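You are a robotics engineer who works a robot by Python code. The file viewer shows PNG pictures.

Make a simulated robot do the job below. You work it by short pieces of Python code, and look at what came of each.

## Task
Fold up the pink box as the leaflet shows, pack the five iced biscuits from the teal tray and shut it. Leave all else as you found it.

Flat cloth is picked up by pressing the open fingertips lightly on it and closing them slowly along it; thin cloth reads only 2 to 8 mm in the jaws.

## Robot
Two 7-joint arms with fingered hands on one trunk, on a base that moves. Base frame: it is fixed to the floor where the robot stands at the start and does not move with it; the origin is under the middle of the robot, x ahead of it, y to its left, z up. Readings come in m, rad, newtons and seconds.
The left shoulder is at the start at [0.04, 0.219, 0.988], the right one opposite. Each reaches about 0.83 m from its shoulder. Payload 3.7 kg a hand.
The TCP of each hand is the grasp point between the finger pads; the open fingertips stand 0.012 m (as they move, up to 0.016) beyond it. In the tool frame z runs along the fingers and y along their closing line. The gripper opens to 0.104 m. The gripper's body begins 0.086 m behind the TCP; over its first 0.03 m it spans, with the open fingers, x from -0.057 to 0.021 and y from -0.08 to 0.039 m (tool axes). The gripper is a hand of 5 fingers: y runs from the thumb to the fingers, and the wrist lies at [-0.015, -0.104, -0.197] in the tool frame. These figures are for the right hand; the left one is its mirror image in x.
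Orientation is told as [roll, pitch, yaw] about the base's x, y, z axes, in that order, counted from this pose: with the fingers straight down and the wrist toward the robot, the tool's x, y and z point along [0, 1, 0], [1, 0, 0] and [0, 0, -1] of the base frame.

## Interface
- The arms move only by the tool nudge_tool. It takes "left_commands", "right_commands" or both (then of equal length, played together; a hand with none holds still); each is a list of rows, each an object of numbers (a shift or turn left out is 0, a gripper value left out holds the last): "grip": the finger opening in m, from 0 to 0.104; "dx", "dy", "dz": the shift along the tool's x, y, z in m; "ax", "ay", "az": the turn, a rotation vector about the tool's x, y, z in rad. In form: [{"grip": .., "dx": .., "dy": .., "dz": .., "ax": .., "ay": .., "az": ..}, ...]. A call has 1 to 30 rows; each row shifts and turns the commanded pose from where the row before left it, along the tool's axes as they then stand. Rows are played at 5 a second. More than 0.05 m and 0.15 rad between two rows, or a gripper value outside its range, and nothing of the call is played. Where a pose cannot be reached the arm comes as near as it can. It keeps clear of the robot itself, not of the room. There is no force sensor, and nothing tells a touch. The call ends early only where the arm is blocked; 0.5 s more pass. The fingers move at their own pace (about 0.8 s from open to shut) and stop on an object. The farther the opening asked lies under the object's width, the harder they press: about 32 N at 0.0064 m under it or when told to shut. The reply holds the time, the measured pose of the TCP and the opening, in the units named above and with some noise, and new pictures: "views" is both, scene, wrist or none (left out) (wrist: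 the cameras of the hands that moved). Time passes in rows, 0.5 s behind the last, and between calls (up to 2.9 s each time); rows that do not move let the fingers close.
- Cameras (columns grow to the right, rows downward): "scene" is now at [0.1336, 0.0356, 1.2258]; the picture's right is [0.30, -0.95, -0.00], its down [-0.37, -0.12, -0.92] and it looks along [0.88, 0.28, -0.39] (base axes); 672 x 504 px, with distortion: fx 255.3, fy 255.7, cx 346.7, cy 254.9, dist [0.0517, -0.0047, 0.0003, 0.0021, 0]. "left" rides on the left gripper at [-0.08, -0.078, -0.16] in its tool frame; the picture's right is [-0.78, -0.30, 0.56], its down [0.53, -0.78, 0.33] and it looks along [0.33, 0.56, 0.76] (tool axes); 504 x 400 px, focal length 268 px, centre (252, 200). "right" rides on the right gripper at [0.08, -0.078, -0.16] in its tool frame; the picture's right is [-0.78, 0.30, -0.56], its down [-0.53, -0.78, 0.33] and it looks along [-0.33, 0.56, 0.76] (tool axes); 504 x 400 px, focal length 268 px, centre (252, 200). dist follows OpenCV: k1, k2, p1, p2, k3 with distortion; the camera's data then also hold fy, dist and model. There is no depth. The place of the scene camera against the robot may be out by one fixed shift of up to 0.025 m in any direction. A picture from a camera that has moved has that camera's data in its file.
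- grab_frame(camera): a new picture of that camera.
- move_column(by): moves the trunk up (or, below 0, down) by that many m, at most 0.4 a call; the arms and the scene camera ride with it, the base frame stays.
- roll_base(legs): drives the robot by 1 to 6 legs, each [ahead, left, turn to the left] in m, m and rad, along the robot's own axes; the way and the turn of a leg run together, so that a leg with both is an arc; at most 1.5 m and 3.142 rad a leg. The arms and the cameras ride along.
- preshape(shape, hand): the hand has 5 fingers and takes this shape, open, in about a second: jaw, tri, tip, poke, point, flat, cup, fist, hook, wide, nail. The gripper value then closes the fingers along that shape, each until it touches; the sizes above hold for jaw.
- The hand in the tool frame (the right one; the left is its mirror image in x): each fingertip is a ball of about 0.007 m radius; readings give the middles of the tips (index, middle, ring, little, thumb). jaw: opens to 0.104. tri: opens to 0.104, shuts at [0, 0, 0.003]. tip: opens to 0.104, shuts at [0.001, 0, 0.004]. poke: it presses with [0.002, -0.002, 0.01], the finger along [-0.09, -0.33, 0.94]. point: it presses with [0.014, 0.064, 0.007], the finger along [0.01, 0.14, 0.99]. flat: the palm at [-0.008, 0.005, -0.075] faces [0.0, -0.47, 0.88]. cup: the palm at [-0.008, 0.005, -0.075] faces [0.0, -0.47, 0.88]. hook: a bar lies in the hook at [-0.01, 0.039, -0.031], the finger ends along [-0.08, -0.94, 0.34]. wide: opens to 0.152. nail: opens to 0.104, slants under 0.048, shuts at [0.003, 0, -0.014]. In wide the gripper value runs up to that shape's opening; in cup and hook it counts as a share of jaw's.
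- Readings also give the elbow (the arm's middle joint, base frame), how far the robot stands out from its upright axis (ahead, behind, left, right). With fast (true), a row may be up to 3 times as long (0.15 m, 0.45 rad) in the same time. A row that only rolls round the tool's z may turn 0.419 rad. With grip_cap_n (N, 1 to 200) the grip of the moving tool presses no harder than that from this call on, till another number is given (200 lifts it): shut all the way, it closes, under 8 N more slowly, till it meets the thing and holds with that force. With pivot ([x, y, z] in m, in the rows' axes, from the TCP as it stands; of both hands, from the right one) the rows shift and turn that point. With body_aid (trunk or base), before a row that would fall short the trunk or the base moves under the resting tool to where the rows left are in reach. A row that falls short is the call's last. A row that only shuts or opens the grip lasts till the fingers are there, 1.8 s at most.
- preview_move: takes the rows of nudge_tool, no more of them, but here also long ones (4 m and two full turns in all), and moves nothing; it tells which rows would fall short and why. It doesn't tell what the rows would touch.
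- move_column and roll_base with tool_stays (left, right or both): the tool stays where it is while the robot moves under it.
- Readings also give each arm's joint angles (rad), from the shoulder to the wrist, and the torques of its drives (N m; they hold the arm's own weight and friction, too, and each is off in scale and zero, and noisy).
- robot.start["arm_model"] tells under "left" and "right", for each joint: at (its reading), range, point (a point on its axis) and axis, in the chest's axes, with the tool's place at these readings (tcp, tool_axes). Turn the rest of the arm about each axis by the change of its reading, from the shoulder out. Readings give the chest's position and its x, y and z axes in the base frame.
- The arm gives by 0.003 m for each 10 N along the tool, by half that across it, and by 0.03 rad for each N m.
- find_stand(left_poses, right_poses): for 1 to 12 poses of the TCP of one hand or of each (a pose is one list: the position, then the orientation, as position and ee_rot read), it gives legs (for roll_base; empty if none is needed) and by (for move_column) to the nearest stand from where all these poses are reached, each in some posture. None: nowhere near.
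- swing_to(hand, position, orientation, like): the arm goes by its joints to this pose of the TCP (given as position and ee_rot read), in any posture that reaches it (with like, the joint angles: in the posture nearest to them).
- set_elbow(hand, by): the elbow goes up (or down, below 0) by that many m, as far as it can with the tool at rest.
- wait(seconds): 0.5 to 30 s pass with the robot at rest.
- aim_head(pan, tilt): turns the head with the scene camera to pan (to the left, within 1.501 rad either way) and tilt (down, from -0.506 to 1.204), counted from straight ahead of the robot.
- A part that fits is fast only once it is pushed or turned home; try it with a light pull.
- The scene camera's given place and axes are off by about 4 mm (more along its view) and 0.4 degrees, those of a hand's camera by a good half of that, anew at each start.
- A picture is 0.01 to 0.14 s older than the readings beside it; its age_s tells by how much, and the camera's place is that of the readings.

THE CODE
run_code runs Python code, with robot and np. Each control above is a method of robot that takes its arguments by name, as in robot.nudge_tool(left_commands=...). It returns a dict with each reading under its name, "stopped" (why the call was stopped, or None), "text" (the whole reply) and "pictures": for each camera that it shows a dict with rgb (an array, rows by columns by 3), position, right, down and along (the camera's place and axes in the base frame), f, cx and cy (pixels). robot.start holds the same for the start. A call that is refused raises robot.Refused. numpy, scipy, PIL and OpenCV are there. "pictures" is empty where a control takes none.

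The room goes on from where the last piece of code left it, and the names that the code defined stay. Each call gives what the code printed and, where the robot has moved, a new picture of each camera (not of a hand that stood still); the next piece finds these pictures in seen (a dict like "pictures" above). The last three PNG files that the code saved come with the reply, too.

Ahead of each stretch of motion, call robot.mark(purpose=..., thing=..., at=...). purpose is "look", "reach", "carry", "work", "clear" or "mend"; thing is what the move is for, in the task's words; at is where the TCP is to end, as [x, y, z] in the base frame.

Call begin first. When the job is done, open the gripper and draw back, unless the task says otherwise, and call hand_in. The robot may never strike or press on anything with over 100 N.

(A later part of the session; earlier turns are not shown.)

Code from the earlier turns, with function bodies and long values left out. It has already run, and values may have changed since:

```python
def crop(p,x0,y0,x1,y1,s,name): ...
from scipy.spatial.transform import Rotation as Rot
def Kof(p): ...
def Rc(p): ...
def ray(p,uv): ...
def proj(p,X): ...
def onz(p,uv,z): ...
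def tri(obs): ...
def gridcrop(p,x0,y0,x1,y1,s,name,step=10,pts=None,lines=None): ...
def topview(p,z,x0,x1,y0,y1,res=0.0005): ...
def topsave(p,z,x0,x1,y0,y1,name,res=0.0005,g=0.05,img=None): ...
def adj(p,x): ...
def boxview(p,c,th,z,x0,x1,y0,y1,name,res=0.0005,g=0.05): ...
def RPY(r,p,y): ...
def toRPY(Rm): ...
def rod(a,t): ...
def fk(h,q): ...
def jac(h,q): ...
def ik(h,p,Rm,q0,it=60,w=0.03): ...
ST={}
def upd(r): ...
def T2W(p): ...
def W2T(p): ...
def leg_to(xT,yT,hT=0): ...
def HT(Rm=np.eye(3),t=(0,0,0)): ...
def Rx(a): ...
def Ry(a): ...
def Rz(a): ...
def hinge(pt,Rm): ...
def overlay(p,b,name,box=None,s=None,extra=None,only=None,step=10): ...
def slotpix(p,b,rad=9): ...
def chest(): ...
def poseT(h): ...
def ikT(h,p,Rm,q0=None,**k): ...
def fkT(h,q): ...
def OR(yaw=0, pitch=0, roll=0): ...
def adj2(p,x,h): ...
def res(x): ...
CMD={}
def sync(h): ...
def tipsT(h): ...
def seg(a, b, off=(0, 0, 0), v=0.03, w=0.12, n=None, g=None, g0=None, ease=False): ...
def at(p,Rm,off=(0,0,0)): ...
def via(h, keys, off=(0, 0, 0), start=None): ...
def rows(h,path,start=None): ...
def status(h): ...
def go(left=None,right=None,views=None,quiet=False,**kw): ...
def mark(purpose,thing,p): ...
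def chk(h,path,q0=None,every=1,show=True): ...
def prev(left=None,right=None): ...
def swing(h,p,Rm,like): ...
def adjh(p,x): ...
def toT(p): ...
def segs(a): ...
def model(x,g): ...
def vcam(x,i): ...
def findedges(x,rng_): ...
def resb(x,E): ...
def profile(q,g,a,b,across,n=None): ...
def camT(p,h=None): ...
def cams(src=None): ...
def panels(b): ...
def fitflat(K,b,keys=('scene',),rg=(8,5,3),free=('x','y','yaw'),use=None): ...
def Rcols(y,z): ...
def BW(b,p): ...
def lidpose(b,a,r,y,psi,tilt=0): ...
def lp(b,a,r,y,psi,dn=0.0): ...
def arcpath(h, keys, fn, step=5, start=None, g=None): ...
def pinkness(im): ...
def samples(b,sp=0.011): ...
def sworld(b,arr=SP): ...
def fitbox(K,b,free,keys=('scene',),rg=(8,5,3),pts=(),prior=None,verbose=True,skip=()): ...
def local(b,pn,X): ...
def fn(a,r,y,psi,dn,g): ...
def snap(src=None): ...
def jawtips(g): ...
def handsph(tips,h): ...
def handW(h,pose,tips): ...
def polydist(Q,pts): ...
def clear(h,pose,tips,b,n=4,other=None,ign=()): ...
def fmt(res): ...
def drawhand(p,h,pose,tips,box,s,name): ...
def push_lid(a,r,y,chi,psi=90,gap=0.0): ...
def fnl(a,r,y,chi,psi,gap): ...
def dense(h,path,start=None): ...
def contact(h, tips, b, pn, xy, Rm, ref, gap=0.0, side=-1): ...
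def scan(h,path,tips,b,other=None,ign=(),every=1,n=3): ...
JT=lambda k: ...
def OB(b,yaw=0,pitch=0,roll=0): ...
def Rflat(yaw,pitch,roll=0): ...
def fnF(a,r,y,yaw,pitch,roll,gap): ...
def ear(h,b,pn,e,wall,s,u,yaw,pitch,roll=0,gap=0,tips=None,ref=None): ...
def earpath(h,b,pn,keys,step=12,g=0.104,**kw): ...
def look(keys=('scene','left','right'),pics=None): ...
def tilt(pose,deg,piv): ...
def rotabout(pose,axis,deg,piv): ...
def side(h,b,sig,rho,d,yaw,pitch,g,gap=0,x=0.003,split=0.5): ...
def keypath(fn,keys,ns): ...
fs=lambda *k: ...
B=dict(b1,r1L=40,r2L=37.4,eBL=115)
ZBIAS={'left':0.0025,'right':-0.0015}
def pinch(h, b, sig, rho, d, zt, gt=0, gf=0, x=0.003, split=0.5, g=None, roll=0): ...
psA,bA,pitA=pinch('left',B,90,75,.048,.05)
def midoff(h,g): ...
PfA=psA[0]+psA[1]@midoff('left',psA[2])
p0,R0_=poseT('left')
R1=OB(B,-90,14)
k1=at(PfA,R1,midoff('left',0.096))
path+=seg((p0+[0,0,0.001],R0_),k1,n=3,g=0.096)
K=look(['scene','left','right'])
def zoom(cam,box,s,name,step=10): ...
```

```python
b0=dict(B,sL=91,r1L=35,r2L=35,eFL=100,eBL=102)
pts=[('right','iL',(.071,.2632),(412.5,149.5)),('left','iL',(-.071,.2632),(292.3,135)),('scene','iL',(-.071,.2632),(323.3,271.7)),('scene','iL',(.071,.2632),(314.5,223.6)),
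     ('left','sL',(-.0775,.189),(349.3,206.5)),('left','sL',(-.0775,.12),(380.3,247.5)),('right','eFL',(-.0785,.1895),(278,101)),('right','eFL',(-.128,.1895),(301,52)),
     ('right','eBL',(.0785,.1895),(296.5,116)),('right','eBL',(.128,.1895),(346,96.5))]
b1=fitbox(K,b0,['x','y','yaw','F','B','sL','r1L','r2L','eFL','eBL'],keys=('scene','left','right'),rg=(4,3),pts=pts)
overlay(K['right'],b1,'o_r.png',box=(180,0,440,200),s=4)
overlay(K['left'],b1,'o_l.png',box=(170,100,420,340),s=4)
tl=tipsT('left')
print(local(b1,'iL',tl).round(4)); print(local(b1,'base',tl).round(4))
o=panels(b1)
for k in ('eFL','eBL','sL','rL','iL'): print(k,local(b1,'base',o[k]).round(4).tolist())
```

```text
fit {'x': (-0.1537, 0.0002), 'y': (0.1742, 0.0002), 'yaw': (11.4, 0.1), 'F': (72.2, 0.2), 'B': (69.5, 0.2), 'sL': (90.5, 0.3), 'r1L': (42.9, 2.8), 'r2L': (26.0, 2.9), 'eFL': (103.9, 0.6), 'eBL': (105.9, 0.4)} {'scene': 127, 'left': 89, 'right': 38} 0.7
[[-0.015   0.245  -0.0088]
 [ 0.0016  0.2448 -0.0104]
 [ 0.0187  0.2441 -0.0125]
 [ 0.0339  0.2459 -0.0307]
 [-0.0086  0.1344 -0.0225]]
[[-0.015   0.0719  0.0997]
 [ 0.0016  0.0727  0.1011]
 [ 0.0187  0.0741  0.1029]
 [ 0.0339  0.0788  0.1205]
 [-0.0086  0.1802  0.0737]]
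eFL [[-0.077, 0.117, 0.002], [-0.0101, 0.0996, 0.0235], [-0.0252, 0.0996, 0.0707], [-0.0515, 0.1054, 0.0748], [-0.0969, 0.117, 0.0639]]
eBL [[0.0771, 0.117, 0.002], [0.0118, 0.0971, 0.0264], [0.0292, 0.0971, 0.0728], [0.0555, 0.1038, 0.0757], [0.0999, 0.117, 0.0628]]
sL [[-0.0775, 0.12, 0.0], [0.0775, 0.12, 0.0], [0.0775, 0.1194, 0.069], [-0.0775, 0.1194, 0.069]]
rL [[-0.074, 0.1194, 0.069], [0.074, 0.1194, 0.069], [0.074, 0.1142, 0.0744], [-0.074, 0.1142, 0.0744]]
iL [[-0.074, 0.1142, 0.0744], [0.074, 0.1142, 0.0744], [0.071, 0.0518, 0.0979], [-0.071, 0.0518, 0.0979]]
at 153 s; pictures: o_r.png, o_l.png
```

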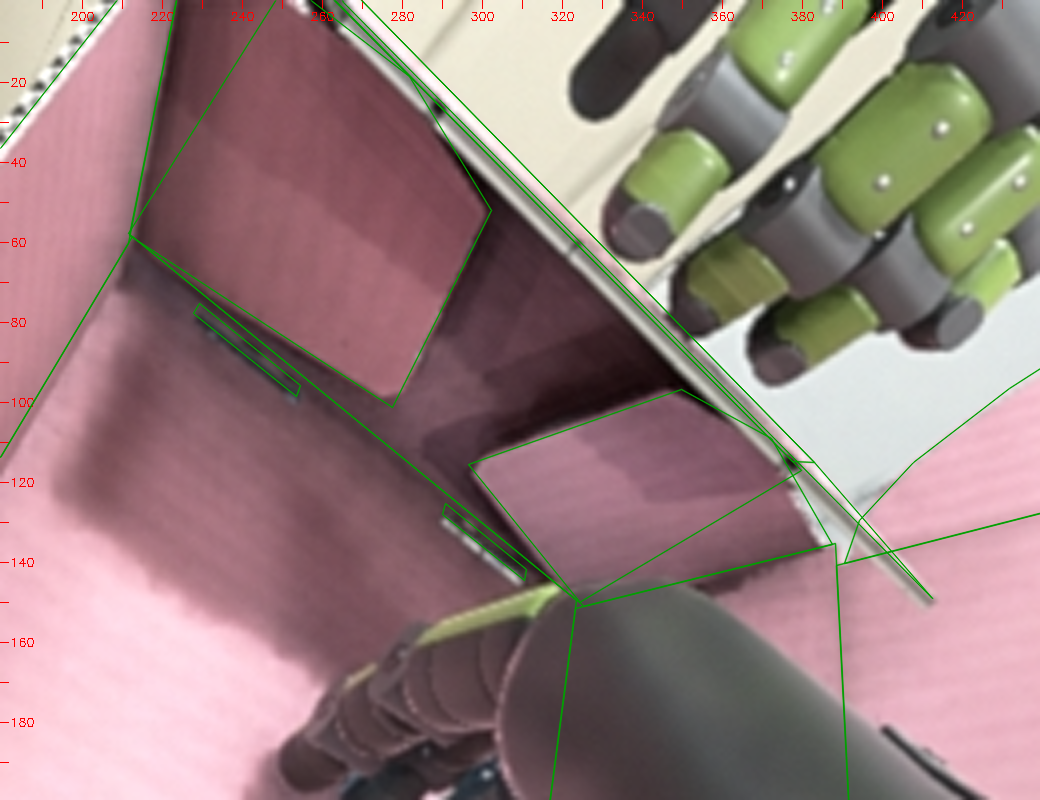

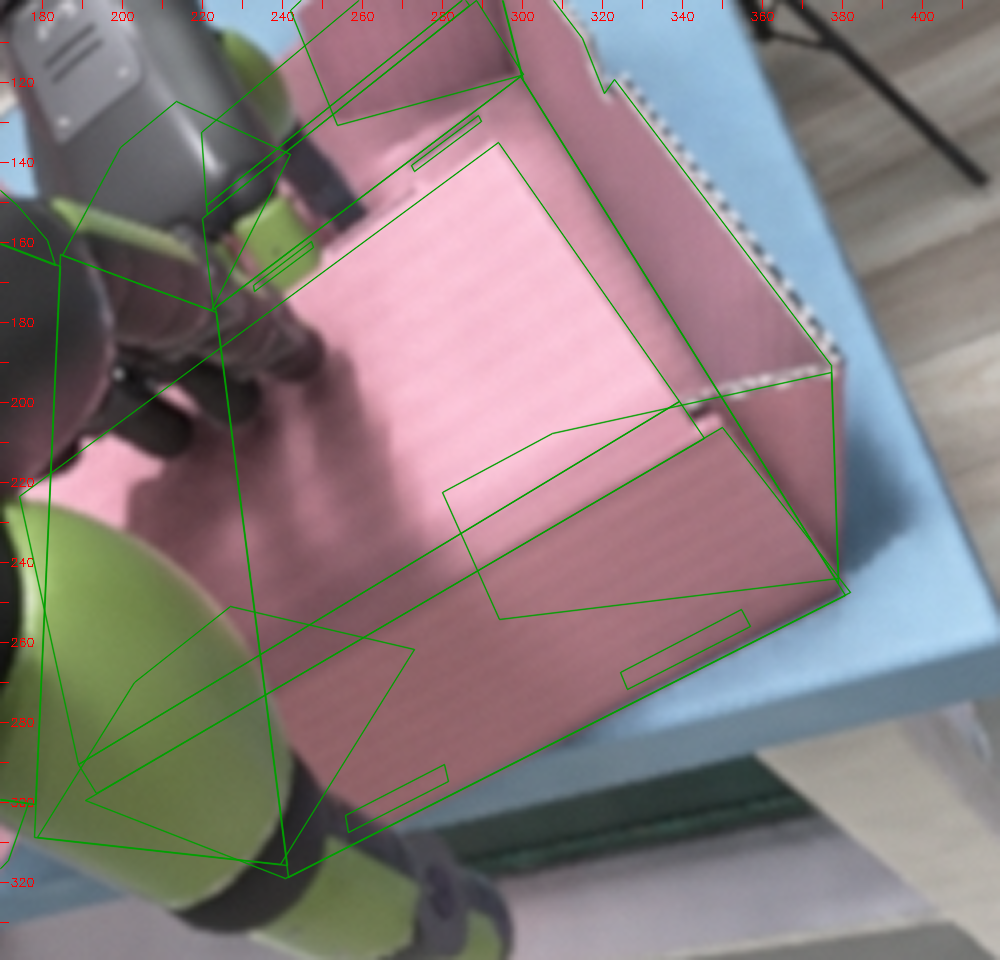

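```python
B=dict(b1,r1L=38,r2L=31)
B=fitbox(K,B,['eFR','eBR'],keys=('scene','left'),rg=(3,2))
def earpinch(h,b,pn,wall,e,s,u,lean,g):
    # jaw across the ear pn, TCP s from its hinge and u above the wall's crease; lean: hand's top toward the ear's far end
    sx=-1 if pn[1]=='F' else 1;sy=1 if pn[2]=='L' else -1
    bb=dict(b,**{pn[1]:wall,pn:e});panels(bb);Mx=panels.FR[pn][0]
    up=Mx[:3,0]*sx;al=Mx[:3,1]*sy;nin=Mx[:3,2]
    z=-(up*np.cos(np.radians(lean))+al*np.sin(np.radians(lean)));y=nin;Rm=np.c_[np.cross(y,z),y,z]
    X=(Mx@[sx*(.0764+u),sy*(.117+s),0,1])[:3]
    return (X-Rm@[0,0,0.0035]+[0,0,ZBIAS[h]],Rm,g),bb
LH=handW('left',poseT('left'),jawtips(.096))
for wall,e,g in((69.5,77,.036),(69.5,77,.002),(80,84,.002),(89,90,.002)):
    ps,bb=earpinch('right',dict(B,F=84),'eBR',wall,e,.058,.008,8,g)
    print(wall,ps[0].round(3),fmt(clear('right',ps,jawtips(g),bb,7,LH,ign=(('tip.|f.','eBR'),))));chk('right',[ps])
TH_=lambda g:jawtips(g)[4]
Rp=OB(B,90,30)
for x,z,F in((-.118,.085,72),(-.112,.055,72),(-.0845,.055,90),(-.083,.09,85)):
    ps=at(BW(B,(x,-.07,z)),Rp,TH_(.05));print(x,z,fmt(clear('right',ps,jawtips(.05),dict(B,F=F),4,LH)));chk('right',[ps])
print(local(B,'base',tipsT('right')).round(4))
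```

```text
fit {'eFR': (76.0, 3.2), 'eBR': (75.9, 1.1)} {'scene': 115, 'left': 91} 0.38
69.5 [-0.101  0.052  0.852] palm/dR 11  palm/lid 13  tip3/B 16  f3/lid 16  f3/dR 17  tip4/sR 17  f3/B 18
0 [-0.101  0.052  0.852] [ 1.31  0.09 -1.51  0.28  2.13 -1.68 -1.76] err 0.012 0.01 mg 0.25 [-0.3  -0.07  1.11]
69.5 [-0.101  0.052  0.852] thumb/eBR 5  palm/dR 11  palm/lid 13  tip3/B 13  f3/B 15  f3/lid 16  tip1/base 17
0 [-0.101  0.052  0.852] [ 1.31  0.09 -1.51  0.28  2.13 -1.68 -1.76] err 0.012 0.01 mg 0.25 [-0.3  -0.07  1.11]
80 [-0.109  0.058  0.843] thumb/eBR 5  tip1/base 9  tip4/sR 9  tip0/base 9  tip1/sR 10  tip0/sR 10  tip1/table 10
0 [-0.109  0.058  0.843] [ 1.26  0.37 -1.48  0.86  2.05 -1.31 -1.52] err 0.000 0.00 mg 0.69 [-0.32 -0.16  1.1 ]
89 [-0.113  0.063  0.834] tip0/base -1  tip4/sR 1  tip0/table 1  tip1/base 1  tip4/base 2  thumb/eBR 5  tip0/sR 5
0 [-0.113  0.063  0.834] [ 1.24  0.52 -1.52  1.18  1.95 -1.02 -1.37] err 0.000 0.00 mg 0.91 [-0.34 -0.21  1.1 ]
-0.118 0.085 tip4/F 20  thumb/F 26  tip1/F 44  thumb/eFR 45
0 [-0.261  0.109  0.926] [ 0.99  0.83 -1.26  1.75  2.28 -0.93 -1.33] err 0.000 0.00 mg 0.58 [-0.41 -0.29  1.07]
-0.112 0.055 thumb/F 6  tip4/F 8  tip1/F 13  tip2/F 21
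0 [-0.255  0.11   0.896] [ 0.94  0.79 -1.26  1.67  2.27 -0.94 -1.4 ] err 0.000 0.00 mg 0.59 [-0.41 -0.28  1.05]
-0.0845 0.055 tip4/F -1  thumb/F -1  tip1/F 10  tip0/F 15
0 [-0.228  0.116  0.896] [ 0.96  0.71 -1.23  1.55  2.27 -1.   -1.42] err 0.000 0.00 mg 0.59 [-0.39 -0.26  1.05]
-0.083 0.09 tip4/F 13  thumb/F 21  thumb/eFR 42  tip4/eFR 45
0 [-0.227  0.116  0.931] [ 1.02  0.74 -1.23  1.6   2.28 -1.   -1.34] err 0.000 0.00 mg 0.58 [-0.39 -0.26  1.07]
[[ 0.0003  0.0127  0.0078]
 [ 0.0179  0.0113  0.0076]
 [ 0.0332  0.011   0.0121]
 [ 0.0495  0.0097  0.0274]
 [ 0.0006 -0.0915  0.0087]]
at 153 s; pictures: none, as the robot has not moved
```

```python
ZBIAS['right']=0.0
psE,bE=earpinch('right',dict(B,F=84),'eBR',69.5,76.5,.052,.010,17,.036)
psE2,bE2=earpinch('right',dict(B,F=84),'eBR',89,90,.052,.010,17,.002)
print(fmt(clear('right',psE,jawtips(.036),bE,7,LH,ign=(('tip.|f.','eBR'),))));chk('right',[psE])
print(fmt(clear('right',psE2,jawtips(.002),bE2,8,LH,ign=(('tip.|f.','eBR'),))));chk('right',[psE2])
# right hand: off the floor, over the front wall, push it up with the thumb
g=.05;th=TH_(g)
t0=tipsT('right')[4]
up=(CMD['right'][0]+[0,0,.012],CMD['right'][1],.088)
pathR=[up]+via('right',[(BW(B,(-.005,-.08,.06)),OB(B,88,12),dict(n=2,g=.05,g0=.088)),(BW(B,(-.045,-.072,.094)),OB(B,90,24),dict(n=2)),(BW(B,(-.105,-.07,.092)),Rp,dict(n=2)),(BW(B,(-.118,-.07,.073)),Rp,dict(n=1)),(BW(B,(-.112,-.07,.055)),Rp,dict(n=1)),(BW(B,(-.0855,-.07,.055)),Rp,dict(n=4))],th,start=up)
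pathR=dense('right',pathR)
gg=.088;G=[]
for k in pathR:
    gg=k[2] if k[2] is not None else gg;G.append(gg)
# left hand: bring the thumb to the outer wall
psA,bA,pitA=pinch('left',B,91,72,.0485,.05,gt=0.001)
PfA=psA[0]+psA[1]@midoff('left',psA[2])
Pf0=CMD['left'][0]+CMD['left'][1]@midoff('left',.096);print(local(B,'base',[Pf0,PfA]).round(4),pitA,psA[2])
LH2=handW('left',psA,jawtips(psA[2]))
for i,k in enumerate(pathR):print(i,G[i],fmt(clear('right',k,jawtips(G[i]),B,3,LH2)))
chk('right',pathR,every=3)
```

```text
tip3/B 15  f3/B 18  tip4/sR 18  tip4/table 20  thumb/eBR 20  tip1/base 21  palm/dR 22
0 [-0.096  0.054  0.853] [ 1.29  0.21 -1.44  0.5   2.09 -1.54 -1.77] err 0.000 0.00 mg 0.46 [-0.3  -0.11  1.1 ]
tip0/base 2  tip0/table 3  tip4/sR 4  thumb/eBR 5  tip4/base 5  tip1/base 6  tip0/sR 7  tip3/B 9
0 [-0.107  0.064  0.837] [ 1.23  0.6  -1.53  1.32  1.89 -0.85 -1.37] err 0.000 0.00 mg 0.98 [-0.35 -0.23  1.1 ]
[[0.0025 0.0721 0.0974]
 [0.003  0.0702 0.0991]] 39.789679900806135 0.059506737909309215
0 0.088 tip1/base 2  tip0/base 2  tip1/table 3
1 0.069 tip4/base 28  tip4/table 30  thumb/eFR 32
2 0.05 thumb/eFR 39  thumb/eBR 47  tip4/eFR 49
3 0.05 thumb/eFR 42  tip4/eFR 50  f1/iL 57
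4 0.05 thumb/eFR 48  tip4/F 52  tip4/eFR 53
5 0.05 tip4/F 28  thumb/F 34  thumb/eFR 46
6 0.05 tip4/F 19  thumb/F 27  thumb/eFR 46
7 0.05 tip4/F 13  thumb/F 17  tip1/F 32
8 0.05 thumb/F 6  tip4/F 8  tip1/F 13
9 0.05 thumb/F -1  tip4/F 2  tip1/F 14
10 0.05 thumb/F -7  tip4/F -5  tip0/F 15
11 0.05 tip4/F -6  thumb/F -4  tip0/F 14
12 0.05 tip4/F 1  thumb/F 2  tip0/F 15
0 [-0.144  0.134  0.837] [ 1.28  0.39 -1.6   1.22  1.91 -0.99 -1.06] err 0.000 0.00 mg 0.79 [-0.32 -0.17  1.1 ]
3 [-0.169  0.125  0.912] [ 1.1   0.55 -1.2   1.37  2.03 -1.13 -1.2 ] err 0.000 0.00 mg 0.83 [-0.35 -0.22  1.07]
6 [-0.248  0.112  0.933] [ 0.8   0.72 -0.93  1.7   2.07 -1.11 -1.19] err 0.000 0.00 mg 0.80 [-0.42 -0.26  1.02]
9 [-0.249  0.112  0.896] [ 0.68  0.65 -0.84  1.64  1.98 -1.17 -1.25] err 0.000 0.00 mg 0.84 [-0.43 -0.25  0.99]
12 [-0.229  0.115  0.896] [ 0.68  0.57 -0.77  1.56  1.93 -1.24 -1.25] err 0.000 0.00 mg 0.77 [-0.42 -0.23  0.99]
at 153 s; pictures: none, as the robot has not moved
```

```python
def tipseg(h,g0,keys,start=None):
    # keys: (middle-tip point,R,g,n); the middle fingertip runs straight while the jaw changes
    cur=start or CMD[h];P0=cur[0]+cur[1]@midoff(h,g0);R0_=cur[1];o=[]
    for P1,R1,g1,n in keys:
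        rv=Rot.from_matrix(R0_.T@R1).as_rotvec()
        for i in range(1,n+1):
            t=i/n;Rm=R0_@Rot.from_rotvec(rv*t).as_matrix();g=g0+(g1-g0)*t
            o.append((P0+(P1-P0)*t-Rm@midoff(h,g),Rm,g))
        P0,R0_,g0=P1,R1,g1
    return o
PfA=PfA-[0,0,0.0012]
path=tipseg('left',.096,[(PfA,psA[1],psA[2],8)])
mark('work','left side wall of the pink box',path[-1][0])
r=go(left=path,grip_cap_n=5);gL=psA[2]
K=look(['scene','left','right'])
zoom('right',(180,0,440,200),4,'o_r.png');zoom('left',(170,80,420,320),4,'o_l.png');zoom('scene',(230,200,440,320),5,'o_s.png')
print(local(B,'base',tipsT('left')).round(4))
```

```text
t 155.0 chest z 1.1889
left p [-0.1825  0.2716  0.9011] err [-0.9306  0.0155  1.0124] rot [-0.1  0.1  0.1] grip 0.0833 
  q [0.407, 0.654, -0.419, 1.578, 1.983, -1.098, -1.286] tq [9.34, 6.34, 4.4, 3.53, 0.78, 0.27, 0.38] 
  tips [[-0.006, 0.046, 0.0053], [0.0109, 0.0485, 0.0041], [0.0278, 0.0445, 0.0004], [0.0412, 0.0466, -0.0146], [-0.0002, -0.0421, 0.0039]]
[[-0.0148  0.0625  0.1039]
 [ 0.0021  0.0614  0.1064]
 [ 0.019   0.0668  0.1067]
 [ 0.0324  0.0749  0.1195]
 [-0.0092  0.131   0.0485]]
at 155 s; pictures: scene, left, o_r.png, o_l.png, o_s.png
```

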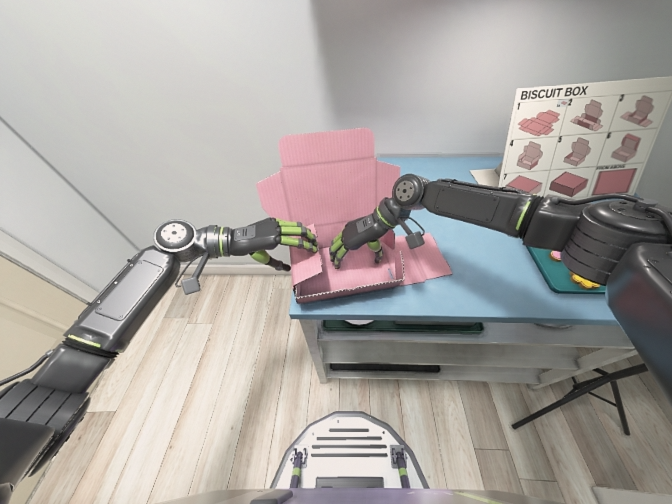

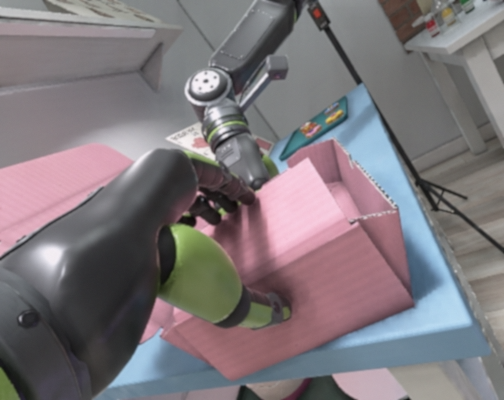

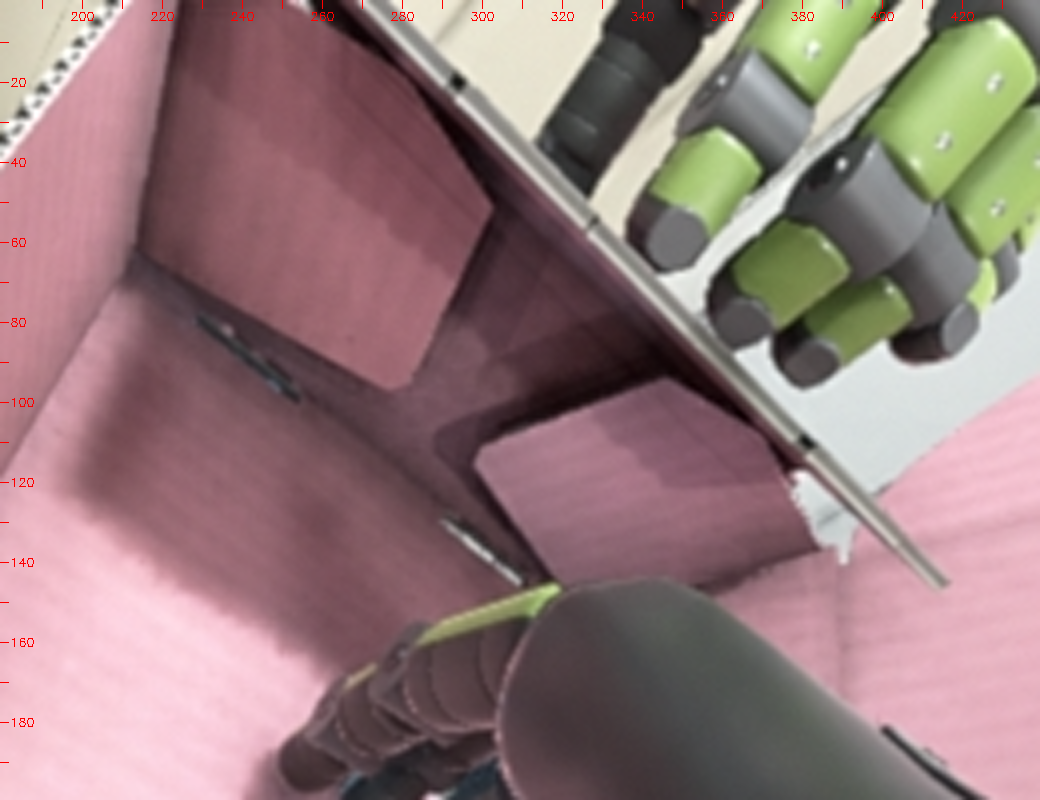

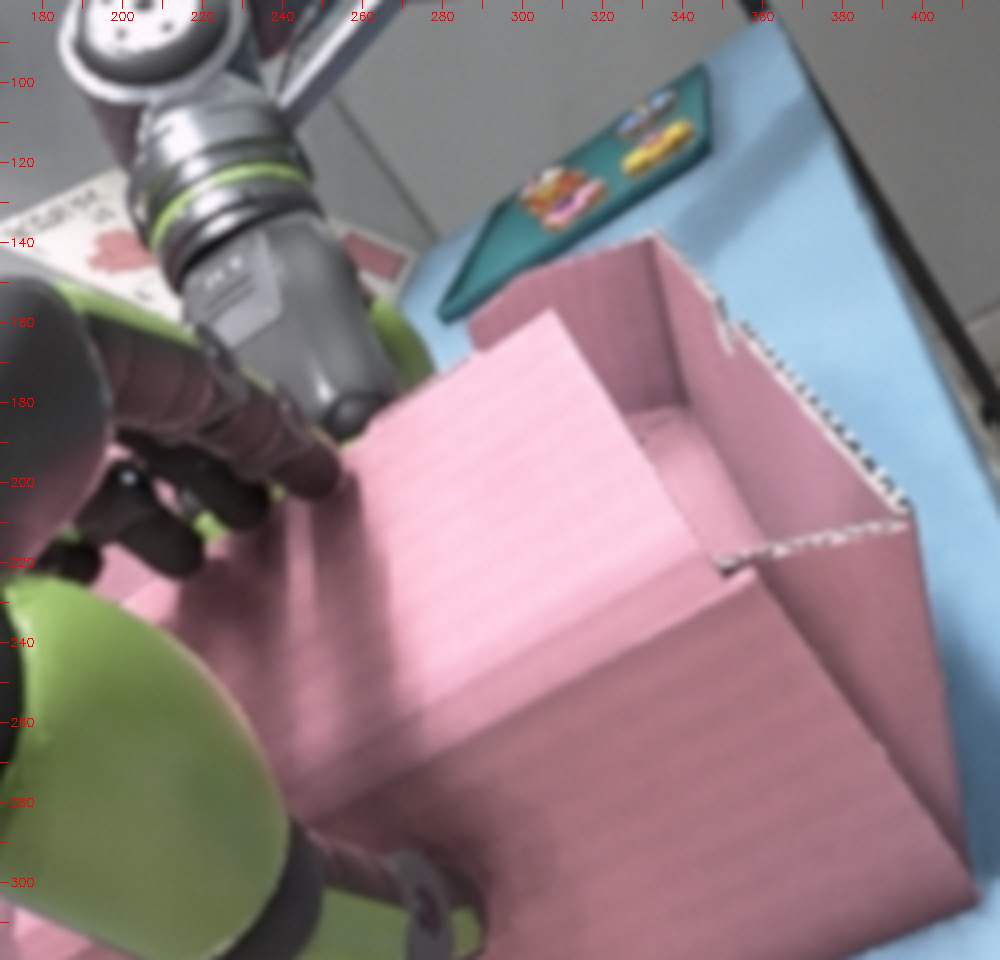

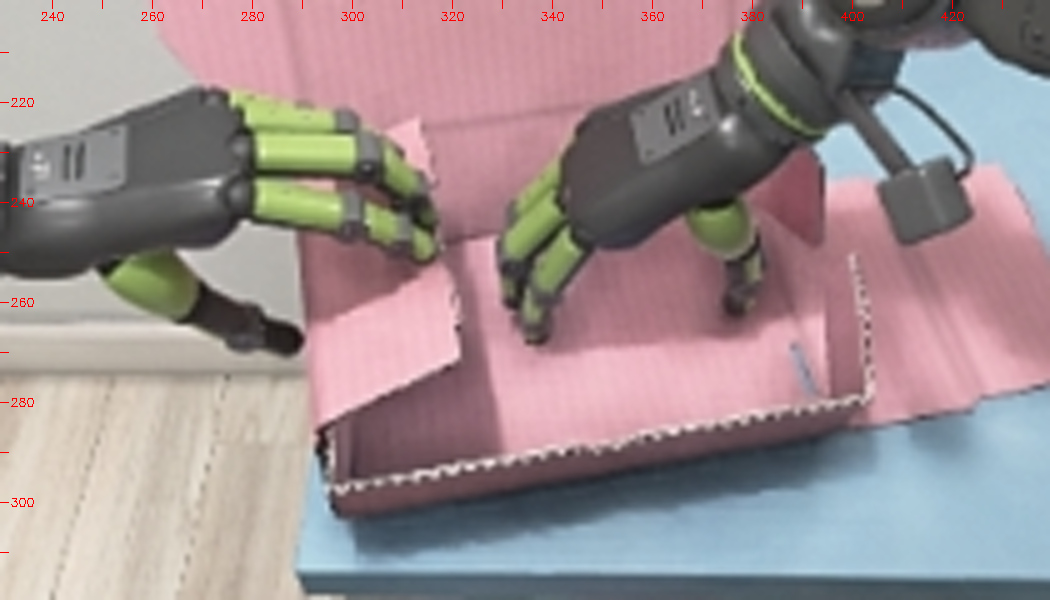

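```python
K=look(['scene','left','right']);status('left');print(ST['time_s'])
print(local(B,'base',tipsT('left')).round(4))
r=upd(robot.wait(seconds=0.5));status('left');print(ST['time_s'])
print(local(B,'base',tipsT('left')).round(4))
K=look(['scene','left','right'])
zoom('right',(180,0,440,200),4,'o_r.png');zoom('left',(170,120,420,360),4,'o_l.png');zoom('scene',(230,200,440,320),5,'o_s.png')
```

```text
left p [-0.1825  0.2716  0.9011] err [-0.9306  0.0155  1.0124] rot [-0.1  0.1  0.1] grip 0.0833 
  q [0.407, 0.654, -0.419, 1.578, 1.983, -1.098, -1.286] tq [9.34, 6.34, 4.4, 3.53, 0.78, 0.27, 0.38] 
  tips [[-0.006, 0.046, 0.0053], [0.0109, 0.0485, 0.0041], [0.0278, 0.0445, 0.0004], [0.0412, 0.0466, -0.0146], [-0.0002, -0.0421, 0.0039]]
155.0
[[-0.0148  0.0625  0.1039]
 [ 0.0021  0.0614  0.1064]
 [ 0.019   0.0668  0.1067]
 [ 0.0324  0.0749  0.1195]
 [-0.0092  0.131   0.0485]]
left p [-0.1826  0.2716  0.901 ] err [-1.0517 -0.0576  0.9124] rot [-0.1  0.1  0.1] grip 0.0715 
  q [0.407, 0.656, -0.419, 1.578, 1.981, -1.098, -1.286] tq [9.19, 6.96, 4.19, 3.25, 0.76, 0.12, 0.37] 
  tips [[-0.006, 0.0436, 0.0033], [0.0109, 0.0448, 0.0039], [0.0268, 0.0411, -0.0003], [0.0421, 0.0434, -0.0128], [0.0004, -0.039, 0.0027]]
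156.7
[[-0.0149  0.0655  0.1038]
 [ 0.002   0.0643  0.1041]
 [ 0.0179  0.0698  0.1049]
 [ 0.0332  0.0761  0.116 ]
 [-0.0087  0.1293  0.0513]]
at 157 s; pictures: scene, right, left, o_r.png, o_l.png, o_s.png
```

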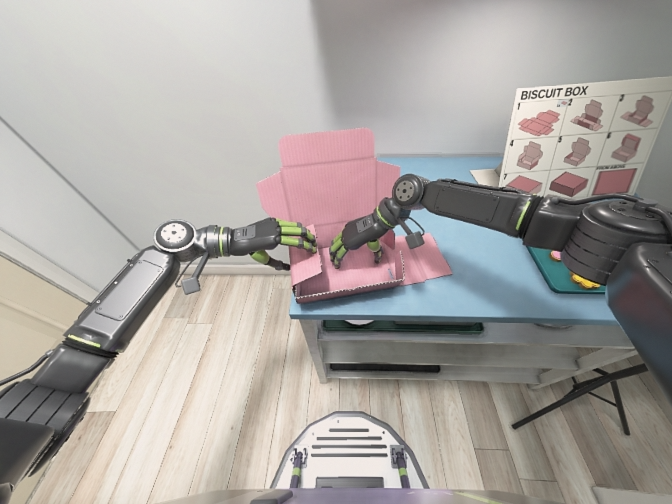

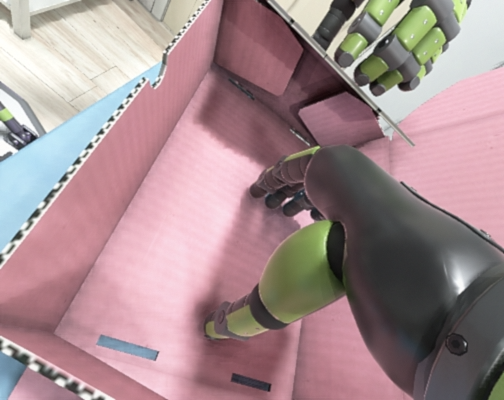

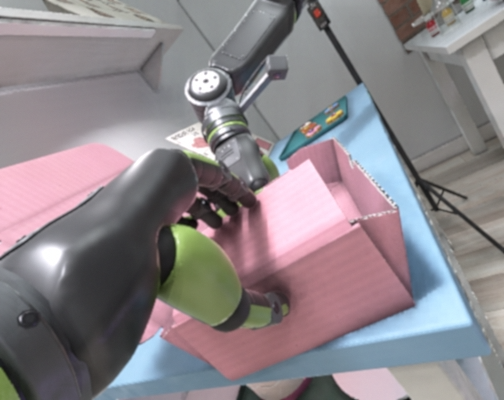

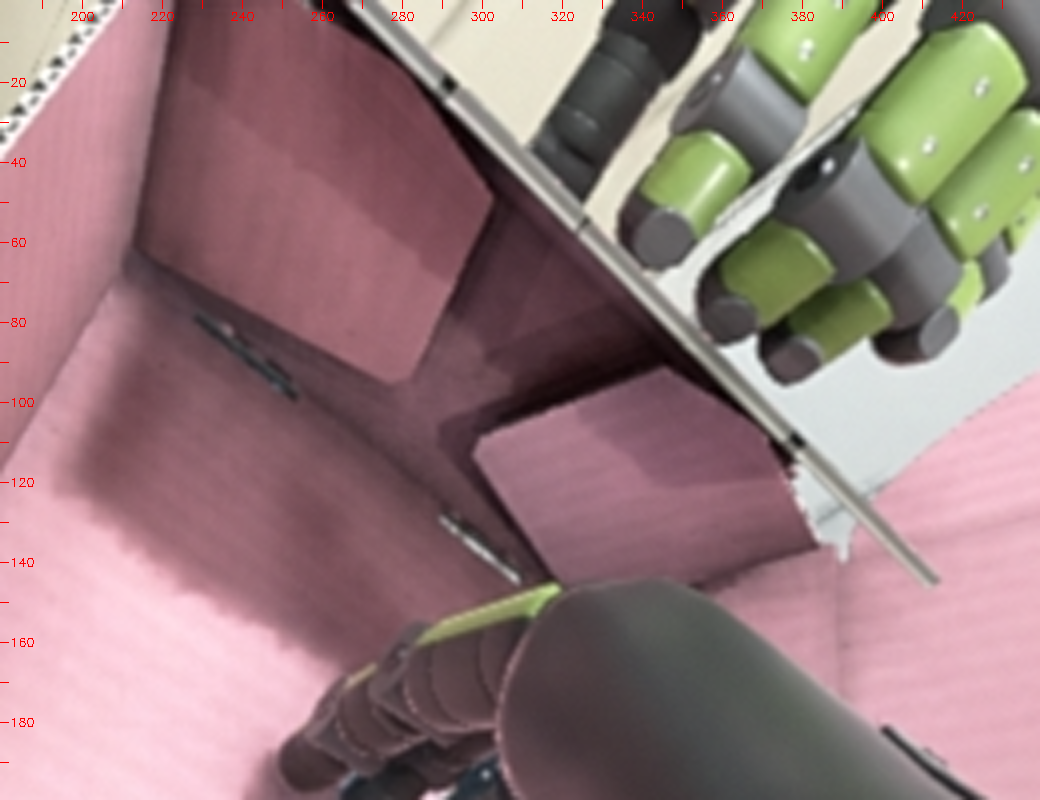

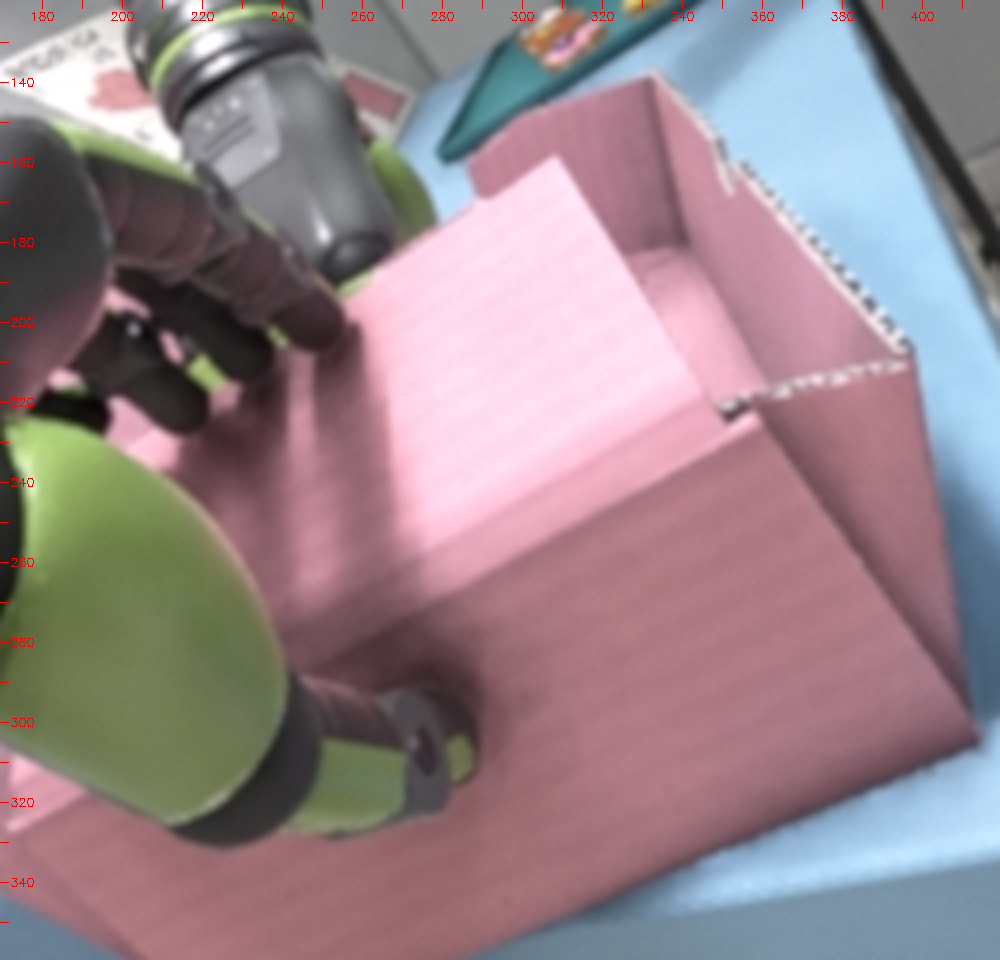

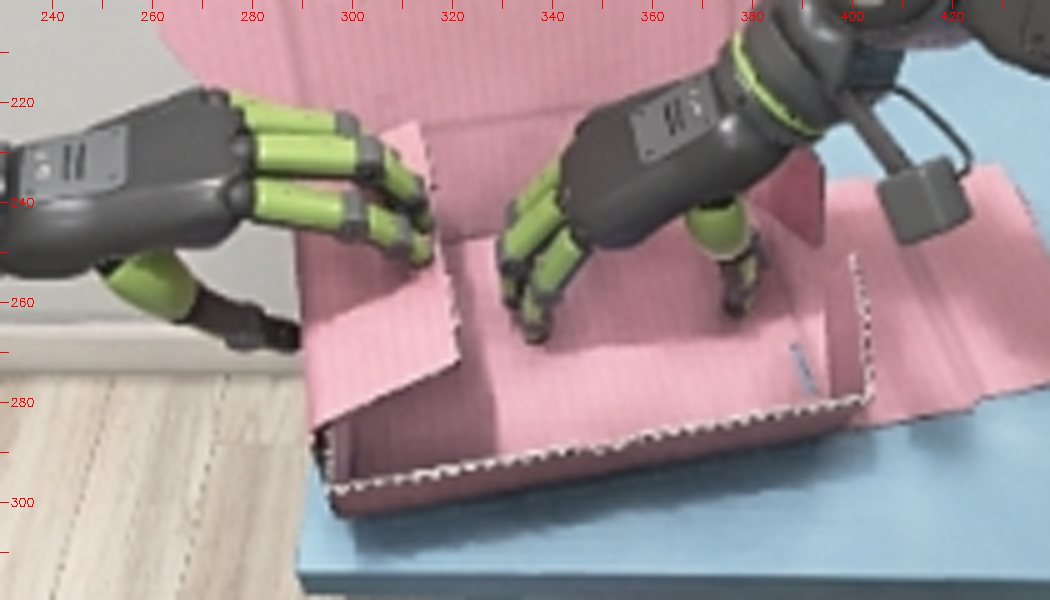

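```python
mark('reach','front wall of the pink box',pathR[8][0])
r=go(right=pathR[:9],quiet=True)
if not r['stopped']:
    mark('work','front wall of the pink box',pathR[-1][0])
    r=go(right=pathR[9:])
status('left')
K=look(['scene','left','right'])
zoom('left',(170,120,420,360),4,'o_l.png');zoom('scene',(230,200,440,320),5,'o_s.png')
print(local(B,'base',tipsT('left')).round(4))
```

```text
t 160.4 chest z 1.1892
right p [-0.23    0.1157  0.8948] err [-0.9457  0.2315 -1.4984] rot [-0.2 -0.1 -0.2] grip 0.0497 
  q [1.023, 0.745, -1.34, 1.58, 2.344, -0.937, -1.454] tq [14.2, 1.94, 8.87, 3.16, 0.95, 0.36, -0.36] 
  tips [[0.0058, 0.0313, 0.0042], [-0.0113, 0.0323, 0.0039], [-0.0267, 0.0334, 0.0002], [-0.0422, 0.0348, -0.0123], [0.0003, -0.0329, 0.0032]]
left p [-0.1806  0.2726  0.9001] err [0.9586 0.9905 0.0124] rot [-0.   0.1  0. ] grip 0.0576 
  q [0.401, 0.656, -0.417, 1.581, 1.981, -1.096, -1.288] tq [9.2, 6.91, 4.42, 3.54, 0.89, 0.13, 0.43] 
  tips [[-0.0057, 0.0357, 0.0046], [0.0112, 0.0368, 0.0039], [0.0269, 0.0378, 0.0009], [0.0423, 0.0396, -0.0126], [0.0, -0.0374, 0.0029]]
[[-0.0125  0.0714  0.0968]
 [ 0.0044  0.071   0.098 ]
 [ 0.0201  0.0721  0.1009]
 [ 0.0355  0.0794  0.1124]
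 [-0.0069  0.1287  0.0513]]
at 160 s; pictures: scene, right, left, o_l.png, o_s.png
```

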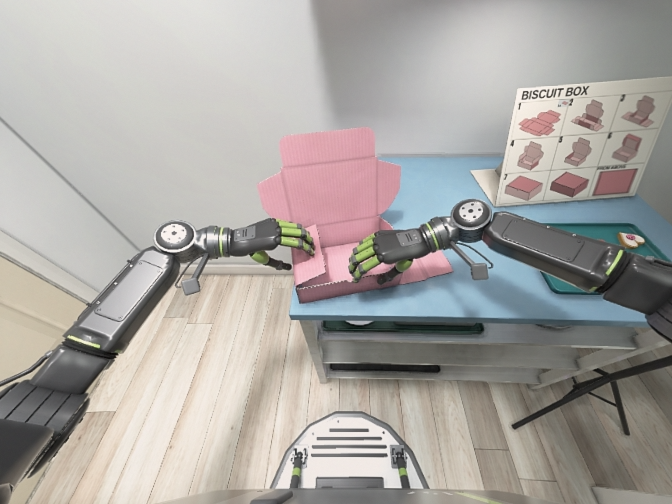

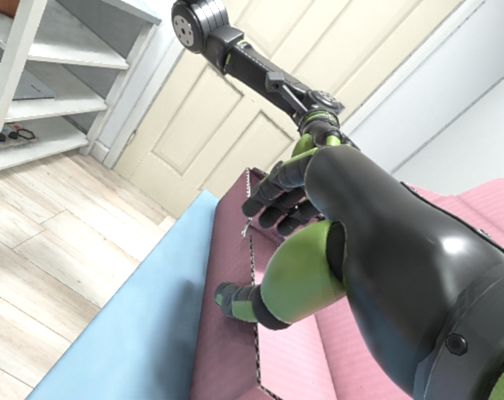

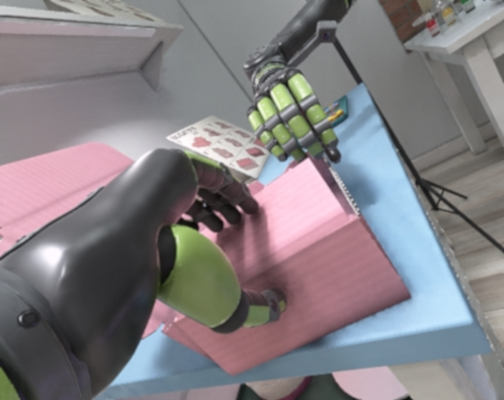

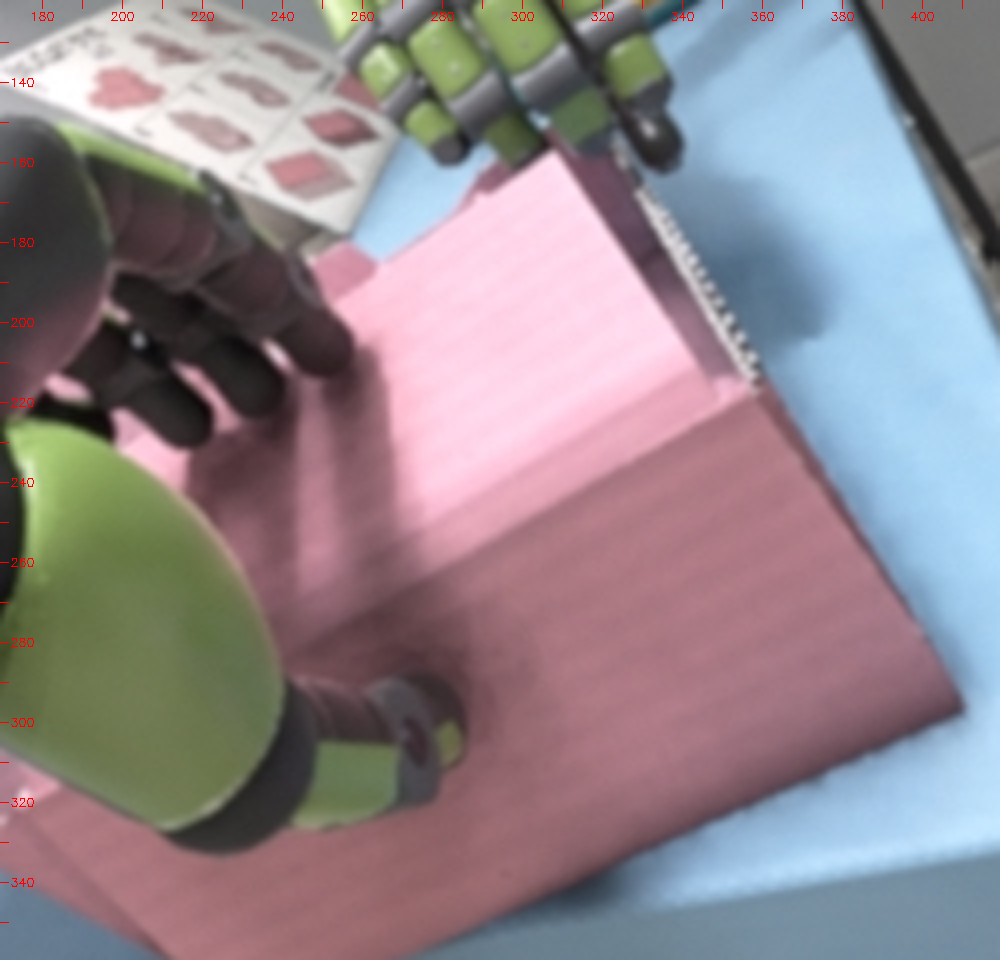

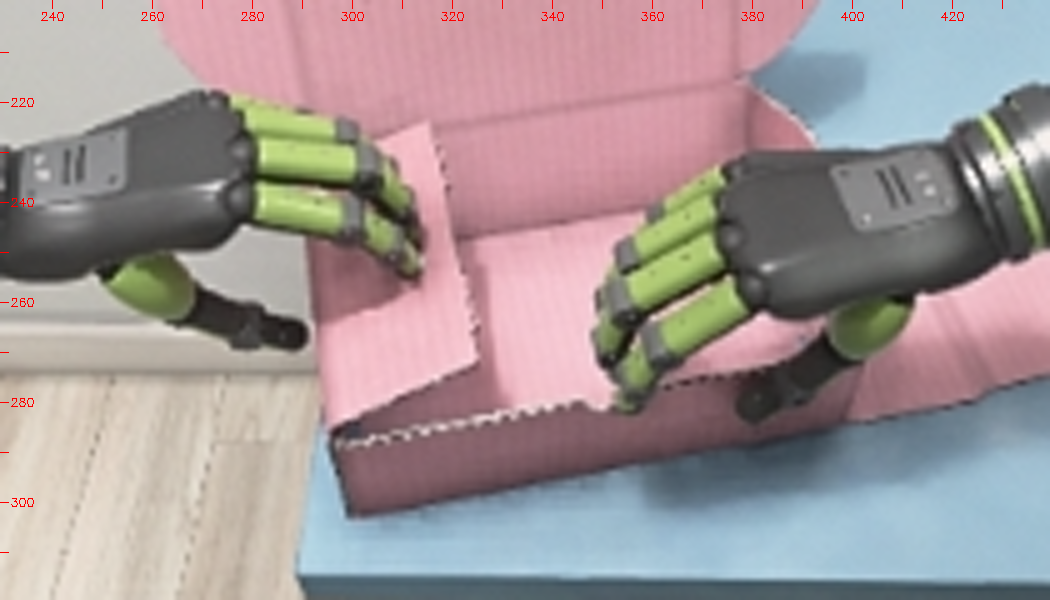

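```python
b0=dict(B,F=87,sL=88,r1L=36,r2L=34,eFL=90,y=B['y']-.003)
pts=[('left','iL',(-.071,.2632),(308.5,156.5)),('scene','iL',(-.071,.2632),(325.2,271.7)),('scene','iL',(.071,.2632),(315.3,223.6)),
     ('left','sL',(-.0775,.189),(360,217.5)),('left','sL',(-.0775,.12),(410.5,296.5))]
b1=fitbox(K,b0,['x','y','yaw','F','B','sL','r1L','r2L','eBR'],keys=('scene','left','right'),rg=(5,4,3),pts=pts)
overlay(K['scene'],b1,'o_s.png',box=(250,200,470,320),s=5)
overlay(K['left'],b1,'o_l.png',box=(150,120,430,390),s=4)
tl=tipsT('left')
print(local(b1,'iL',tl).round(4)); print(local(b1,'sL',tl[4]).round(4));print(local(b1,'F',tipsT('right')[4]).round(4))
```

```text
fit {'x': (-0.1518, 0.0001), 'y': (0.1704, 0.0002), 'yaw': (12.5, 0.1), 'F': (88.6, 0.8), 'B': (69.5, 0.2), 'sL': (88.9, 0.3), 'r1L': (77.1, 8.4), 'r2L': (-11.7, 9.5), 'eBR': (75.9, 1.1)} {'scene': 142, 'left': 115, 'right': 68} 0.51
[[-0.0122  0.2422 -0.0069]
 [ 0.0047  0.2434 -0.0077]
 [ 0.0205  0.2439 -0.0107]
 [ 0.036   0.2426 -0.0241]
 [-0.0055  0.1711  0.0094]]
[[-0.0055  0.1716 -0.0119]]
[[-0.1298 -0.0634 -0.0114]]
at 160 s; pictures: o_s.png, o_l.png
```

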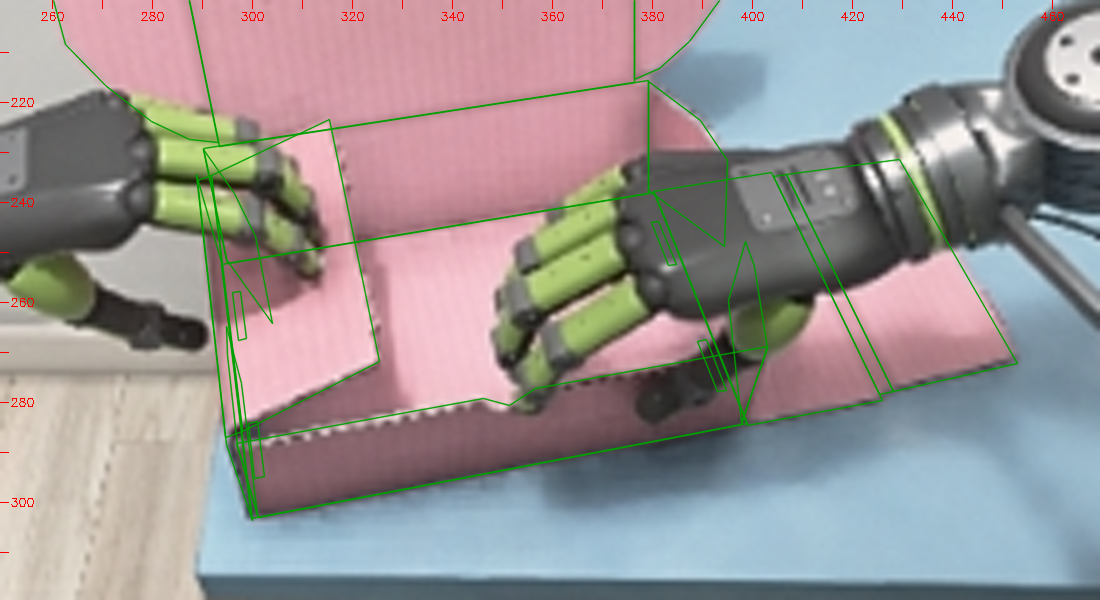

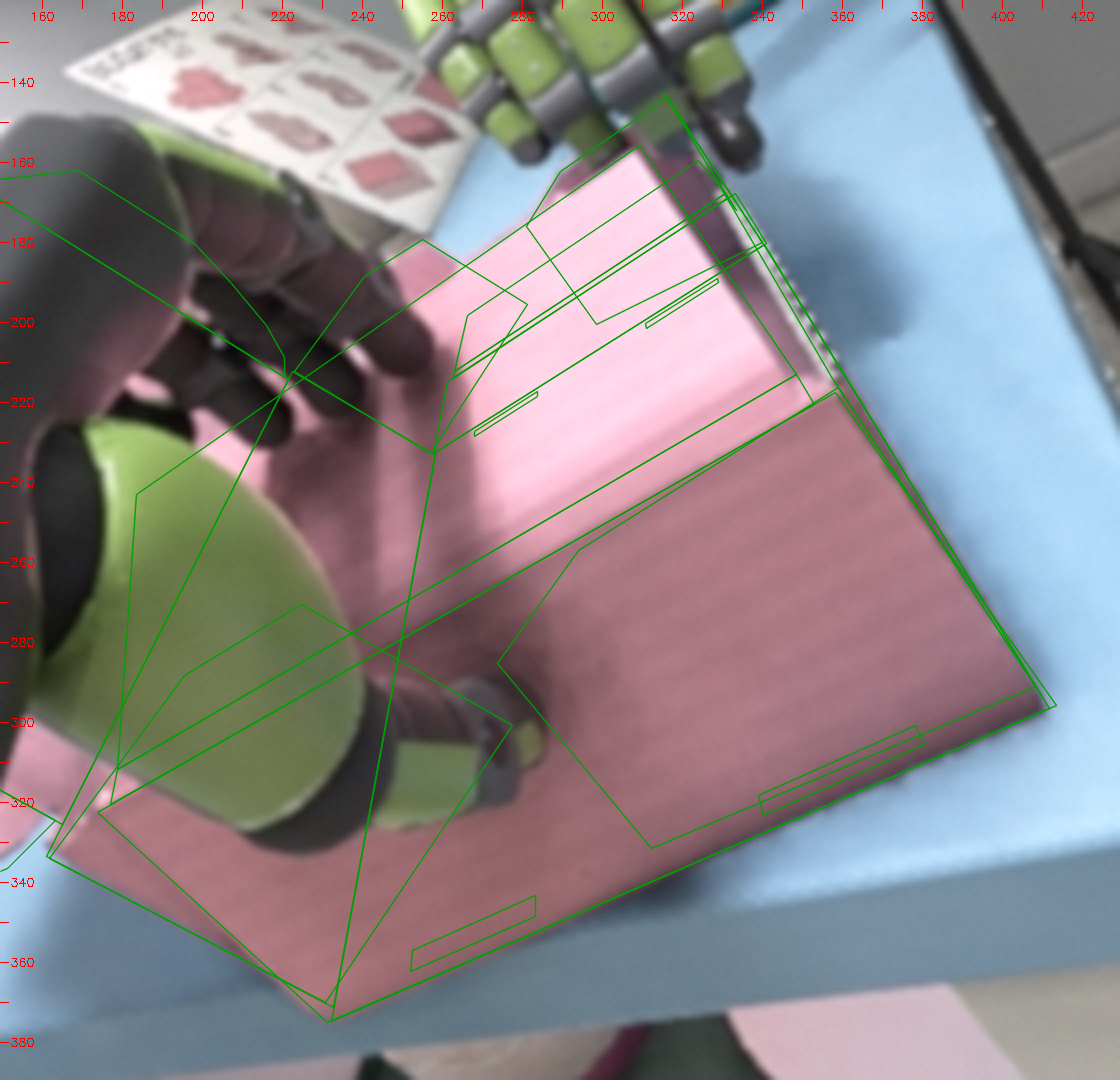

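```python
B=dict(b1,r1L=39,r2L=30,sL=90)
psE,bE=earpinch('right',dict(B,F=84),'eBR',69.5,76,.052,.0095,17,.036)
cur=CMD['right'];th=TH_(.05)
k1=at(BW(B,(-.087,-.072,.092)),OB(B,90,24),th)
k2=(psE[0]-psE[1][:,2]*0.085+BW(B,(-.012,0,0))-BW(B,(0,0,0)),psE[1])
k3=(psE[0]-psE[1][:,2]*0.055,psE[1])
p1=seg(cur,k1,off=th,n=2);p2=seg(k1,k2,n=5,g=.036,g0=.05);p3=seg(k2,k3,n=1)+seg(k3,psE,n=3)
pathR=dense('right',p1+p2+p3)
LH=handW('left',poseT('left'),jawtips(.058))
for i,k in enumerate(pathR):print(i,fmt(clear('right',k,jawtips(.04),dict(B,F=86),3,LH)))
chk('right',pathR,every=2)
```

```text
0 tip4/F 1  thumb/F 8  tip1/F 24
1 tip4/F 18  thumb/F 26  tip1/F 39
2 tip4/F 26  thumb/F 33  tip4/eFR 37
3 tip4/eFR 31  thumb/eFR 37  tip4/F 45
4 tip4/eFR 33  thumb/eFR 42  tip4/eBR 46
5 tip4/eBR 32  thumb/eBR 41  tip4/eFR 46
6 tip4/eBR 38  tip1/eBR 39  tip2/eBR 41
7 tip4/eBR 20  tip1/eBR 21  tip0/eBR 21
8 tip4/eBR 19  tip1/eBR 20  tip0/eBR 20
9 tip4/eBR 19  tip1/eBR 20  tip0/eBR 20
10 tip3/B 16  tip4/sR 18  f3/B 19
0 [-0.228  0.113  0.913] [ 1.01  0.74 -1.24  1.6   2.23 -1.01 -1.33] err 0.000 0.00 mg 0.64 [-0.39 -0.26  1.06]
2 [-0.201  0.096  0.932] [ 1.06  0.66 -1.14  1.5   2.09 -1.21 -1.24] err 0.000 0.00 mg 0.77 [-0.37 -0.24  1.07]
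4 [-0.149  0.07   0.934] [ 1.18  0.51 -1.13  1.17  2.01 -1.47 -1.35] err 0.000 0.00 mg 0.54 [-0.34 -0.2   1.09]
6 [-0.096  0.044  0.937] [ 1.35  0.31 -1.23  0.71  1.96 -1.67 -1.59] err 0.000 0.00 mg 0.34 [-0.3  -0.14  1.13]
8 [-0.089  0.049  0.889] [ 1.31  0.2  -1.25  0.5   1.93 -1.65 -1.74] err 0.000 0.00 mg 0.36 [-0.3  -0.11  1.11]
10 [-0.092  0.051  0.853] [ 1.26  0.15 -1.23  0.39  1.89 -1.62 -1.83] err 0.000 0.00 mg 0.35 [-0.3  -0.09  1.1 ]
at 160 s; pictures: none, as the robot has not moved
```

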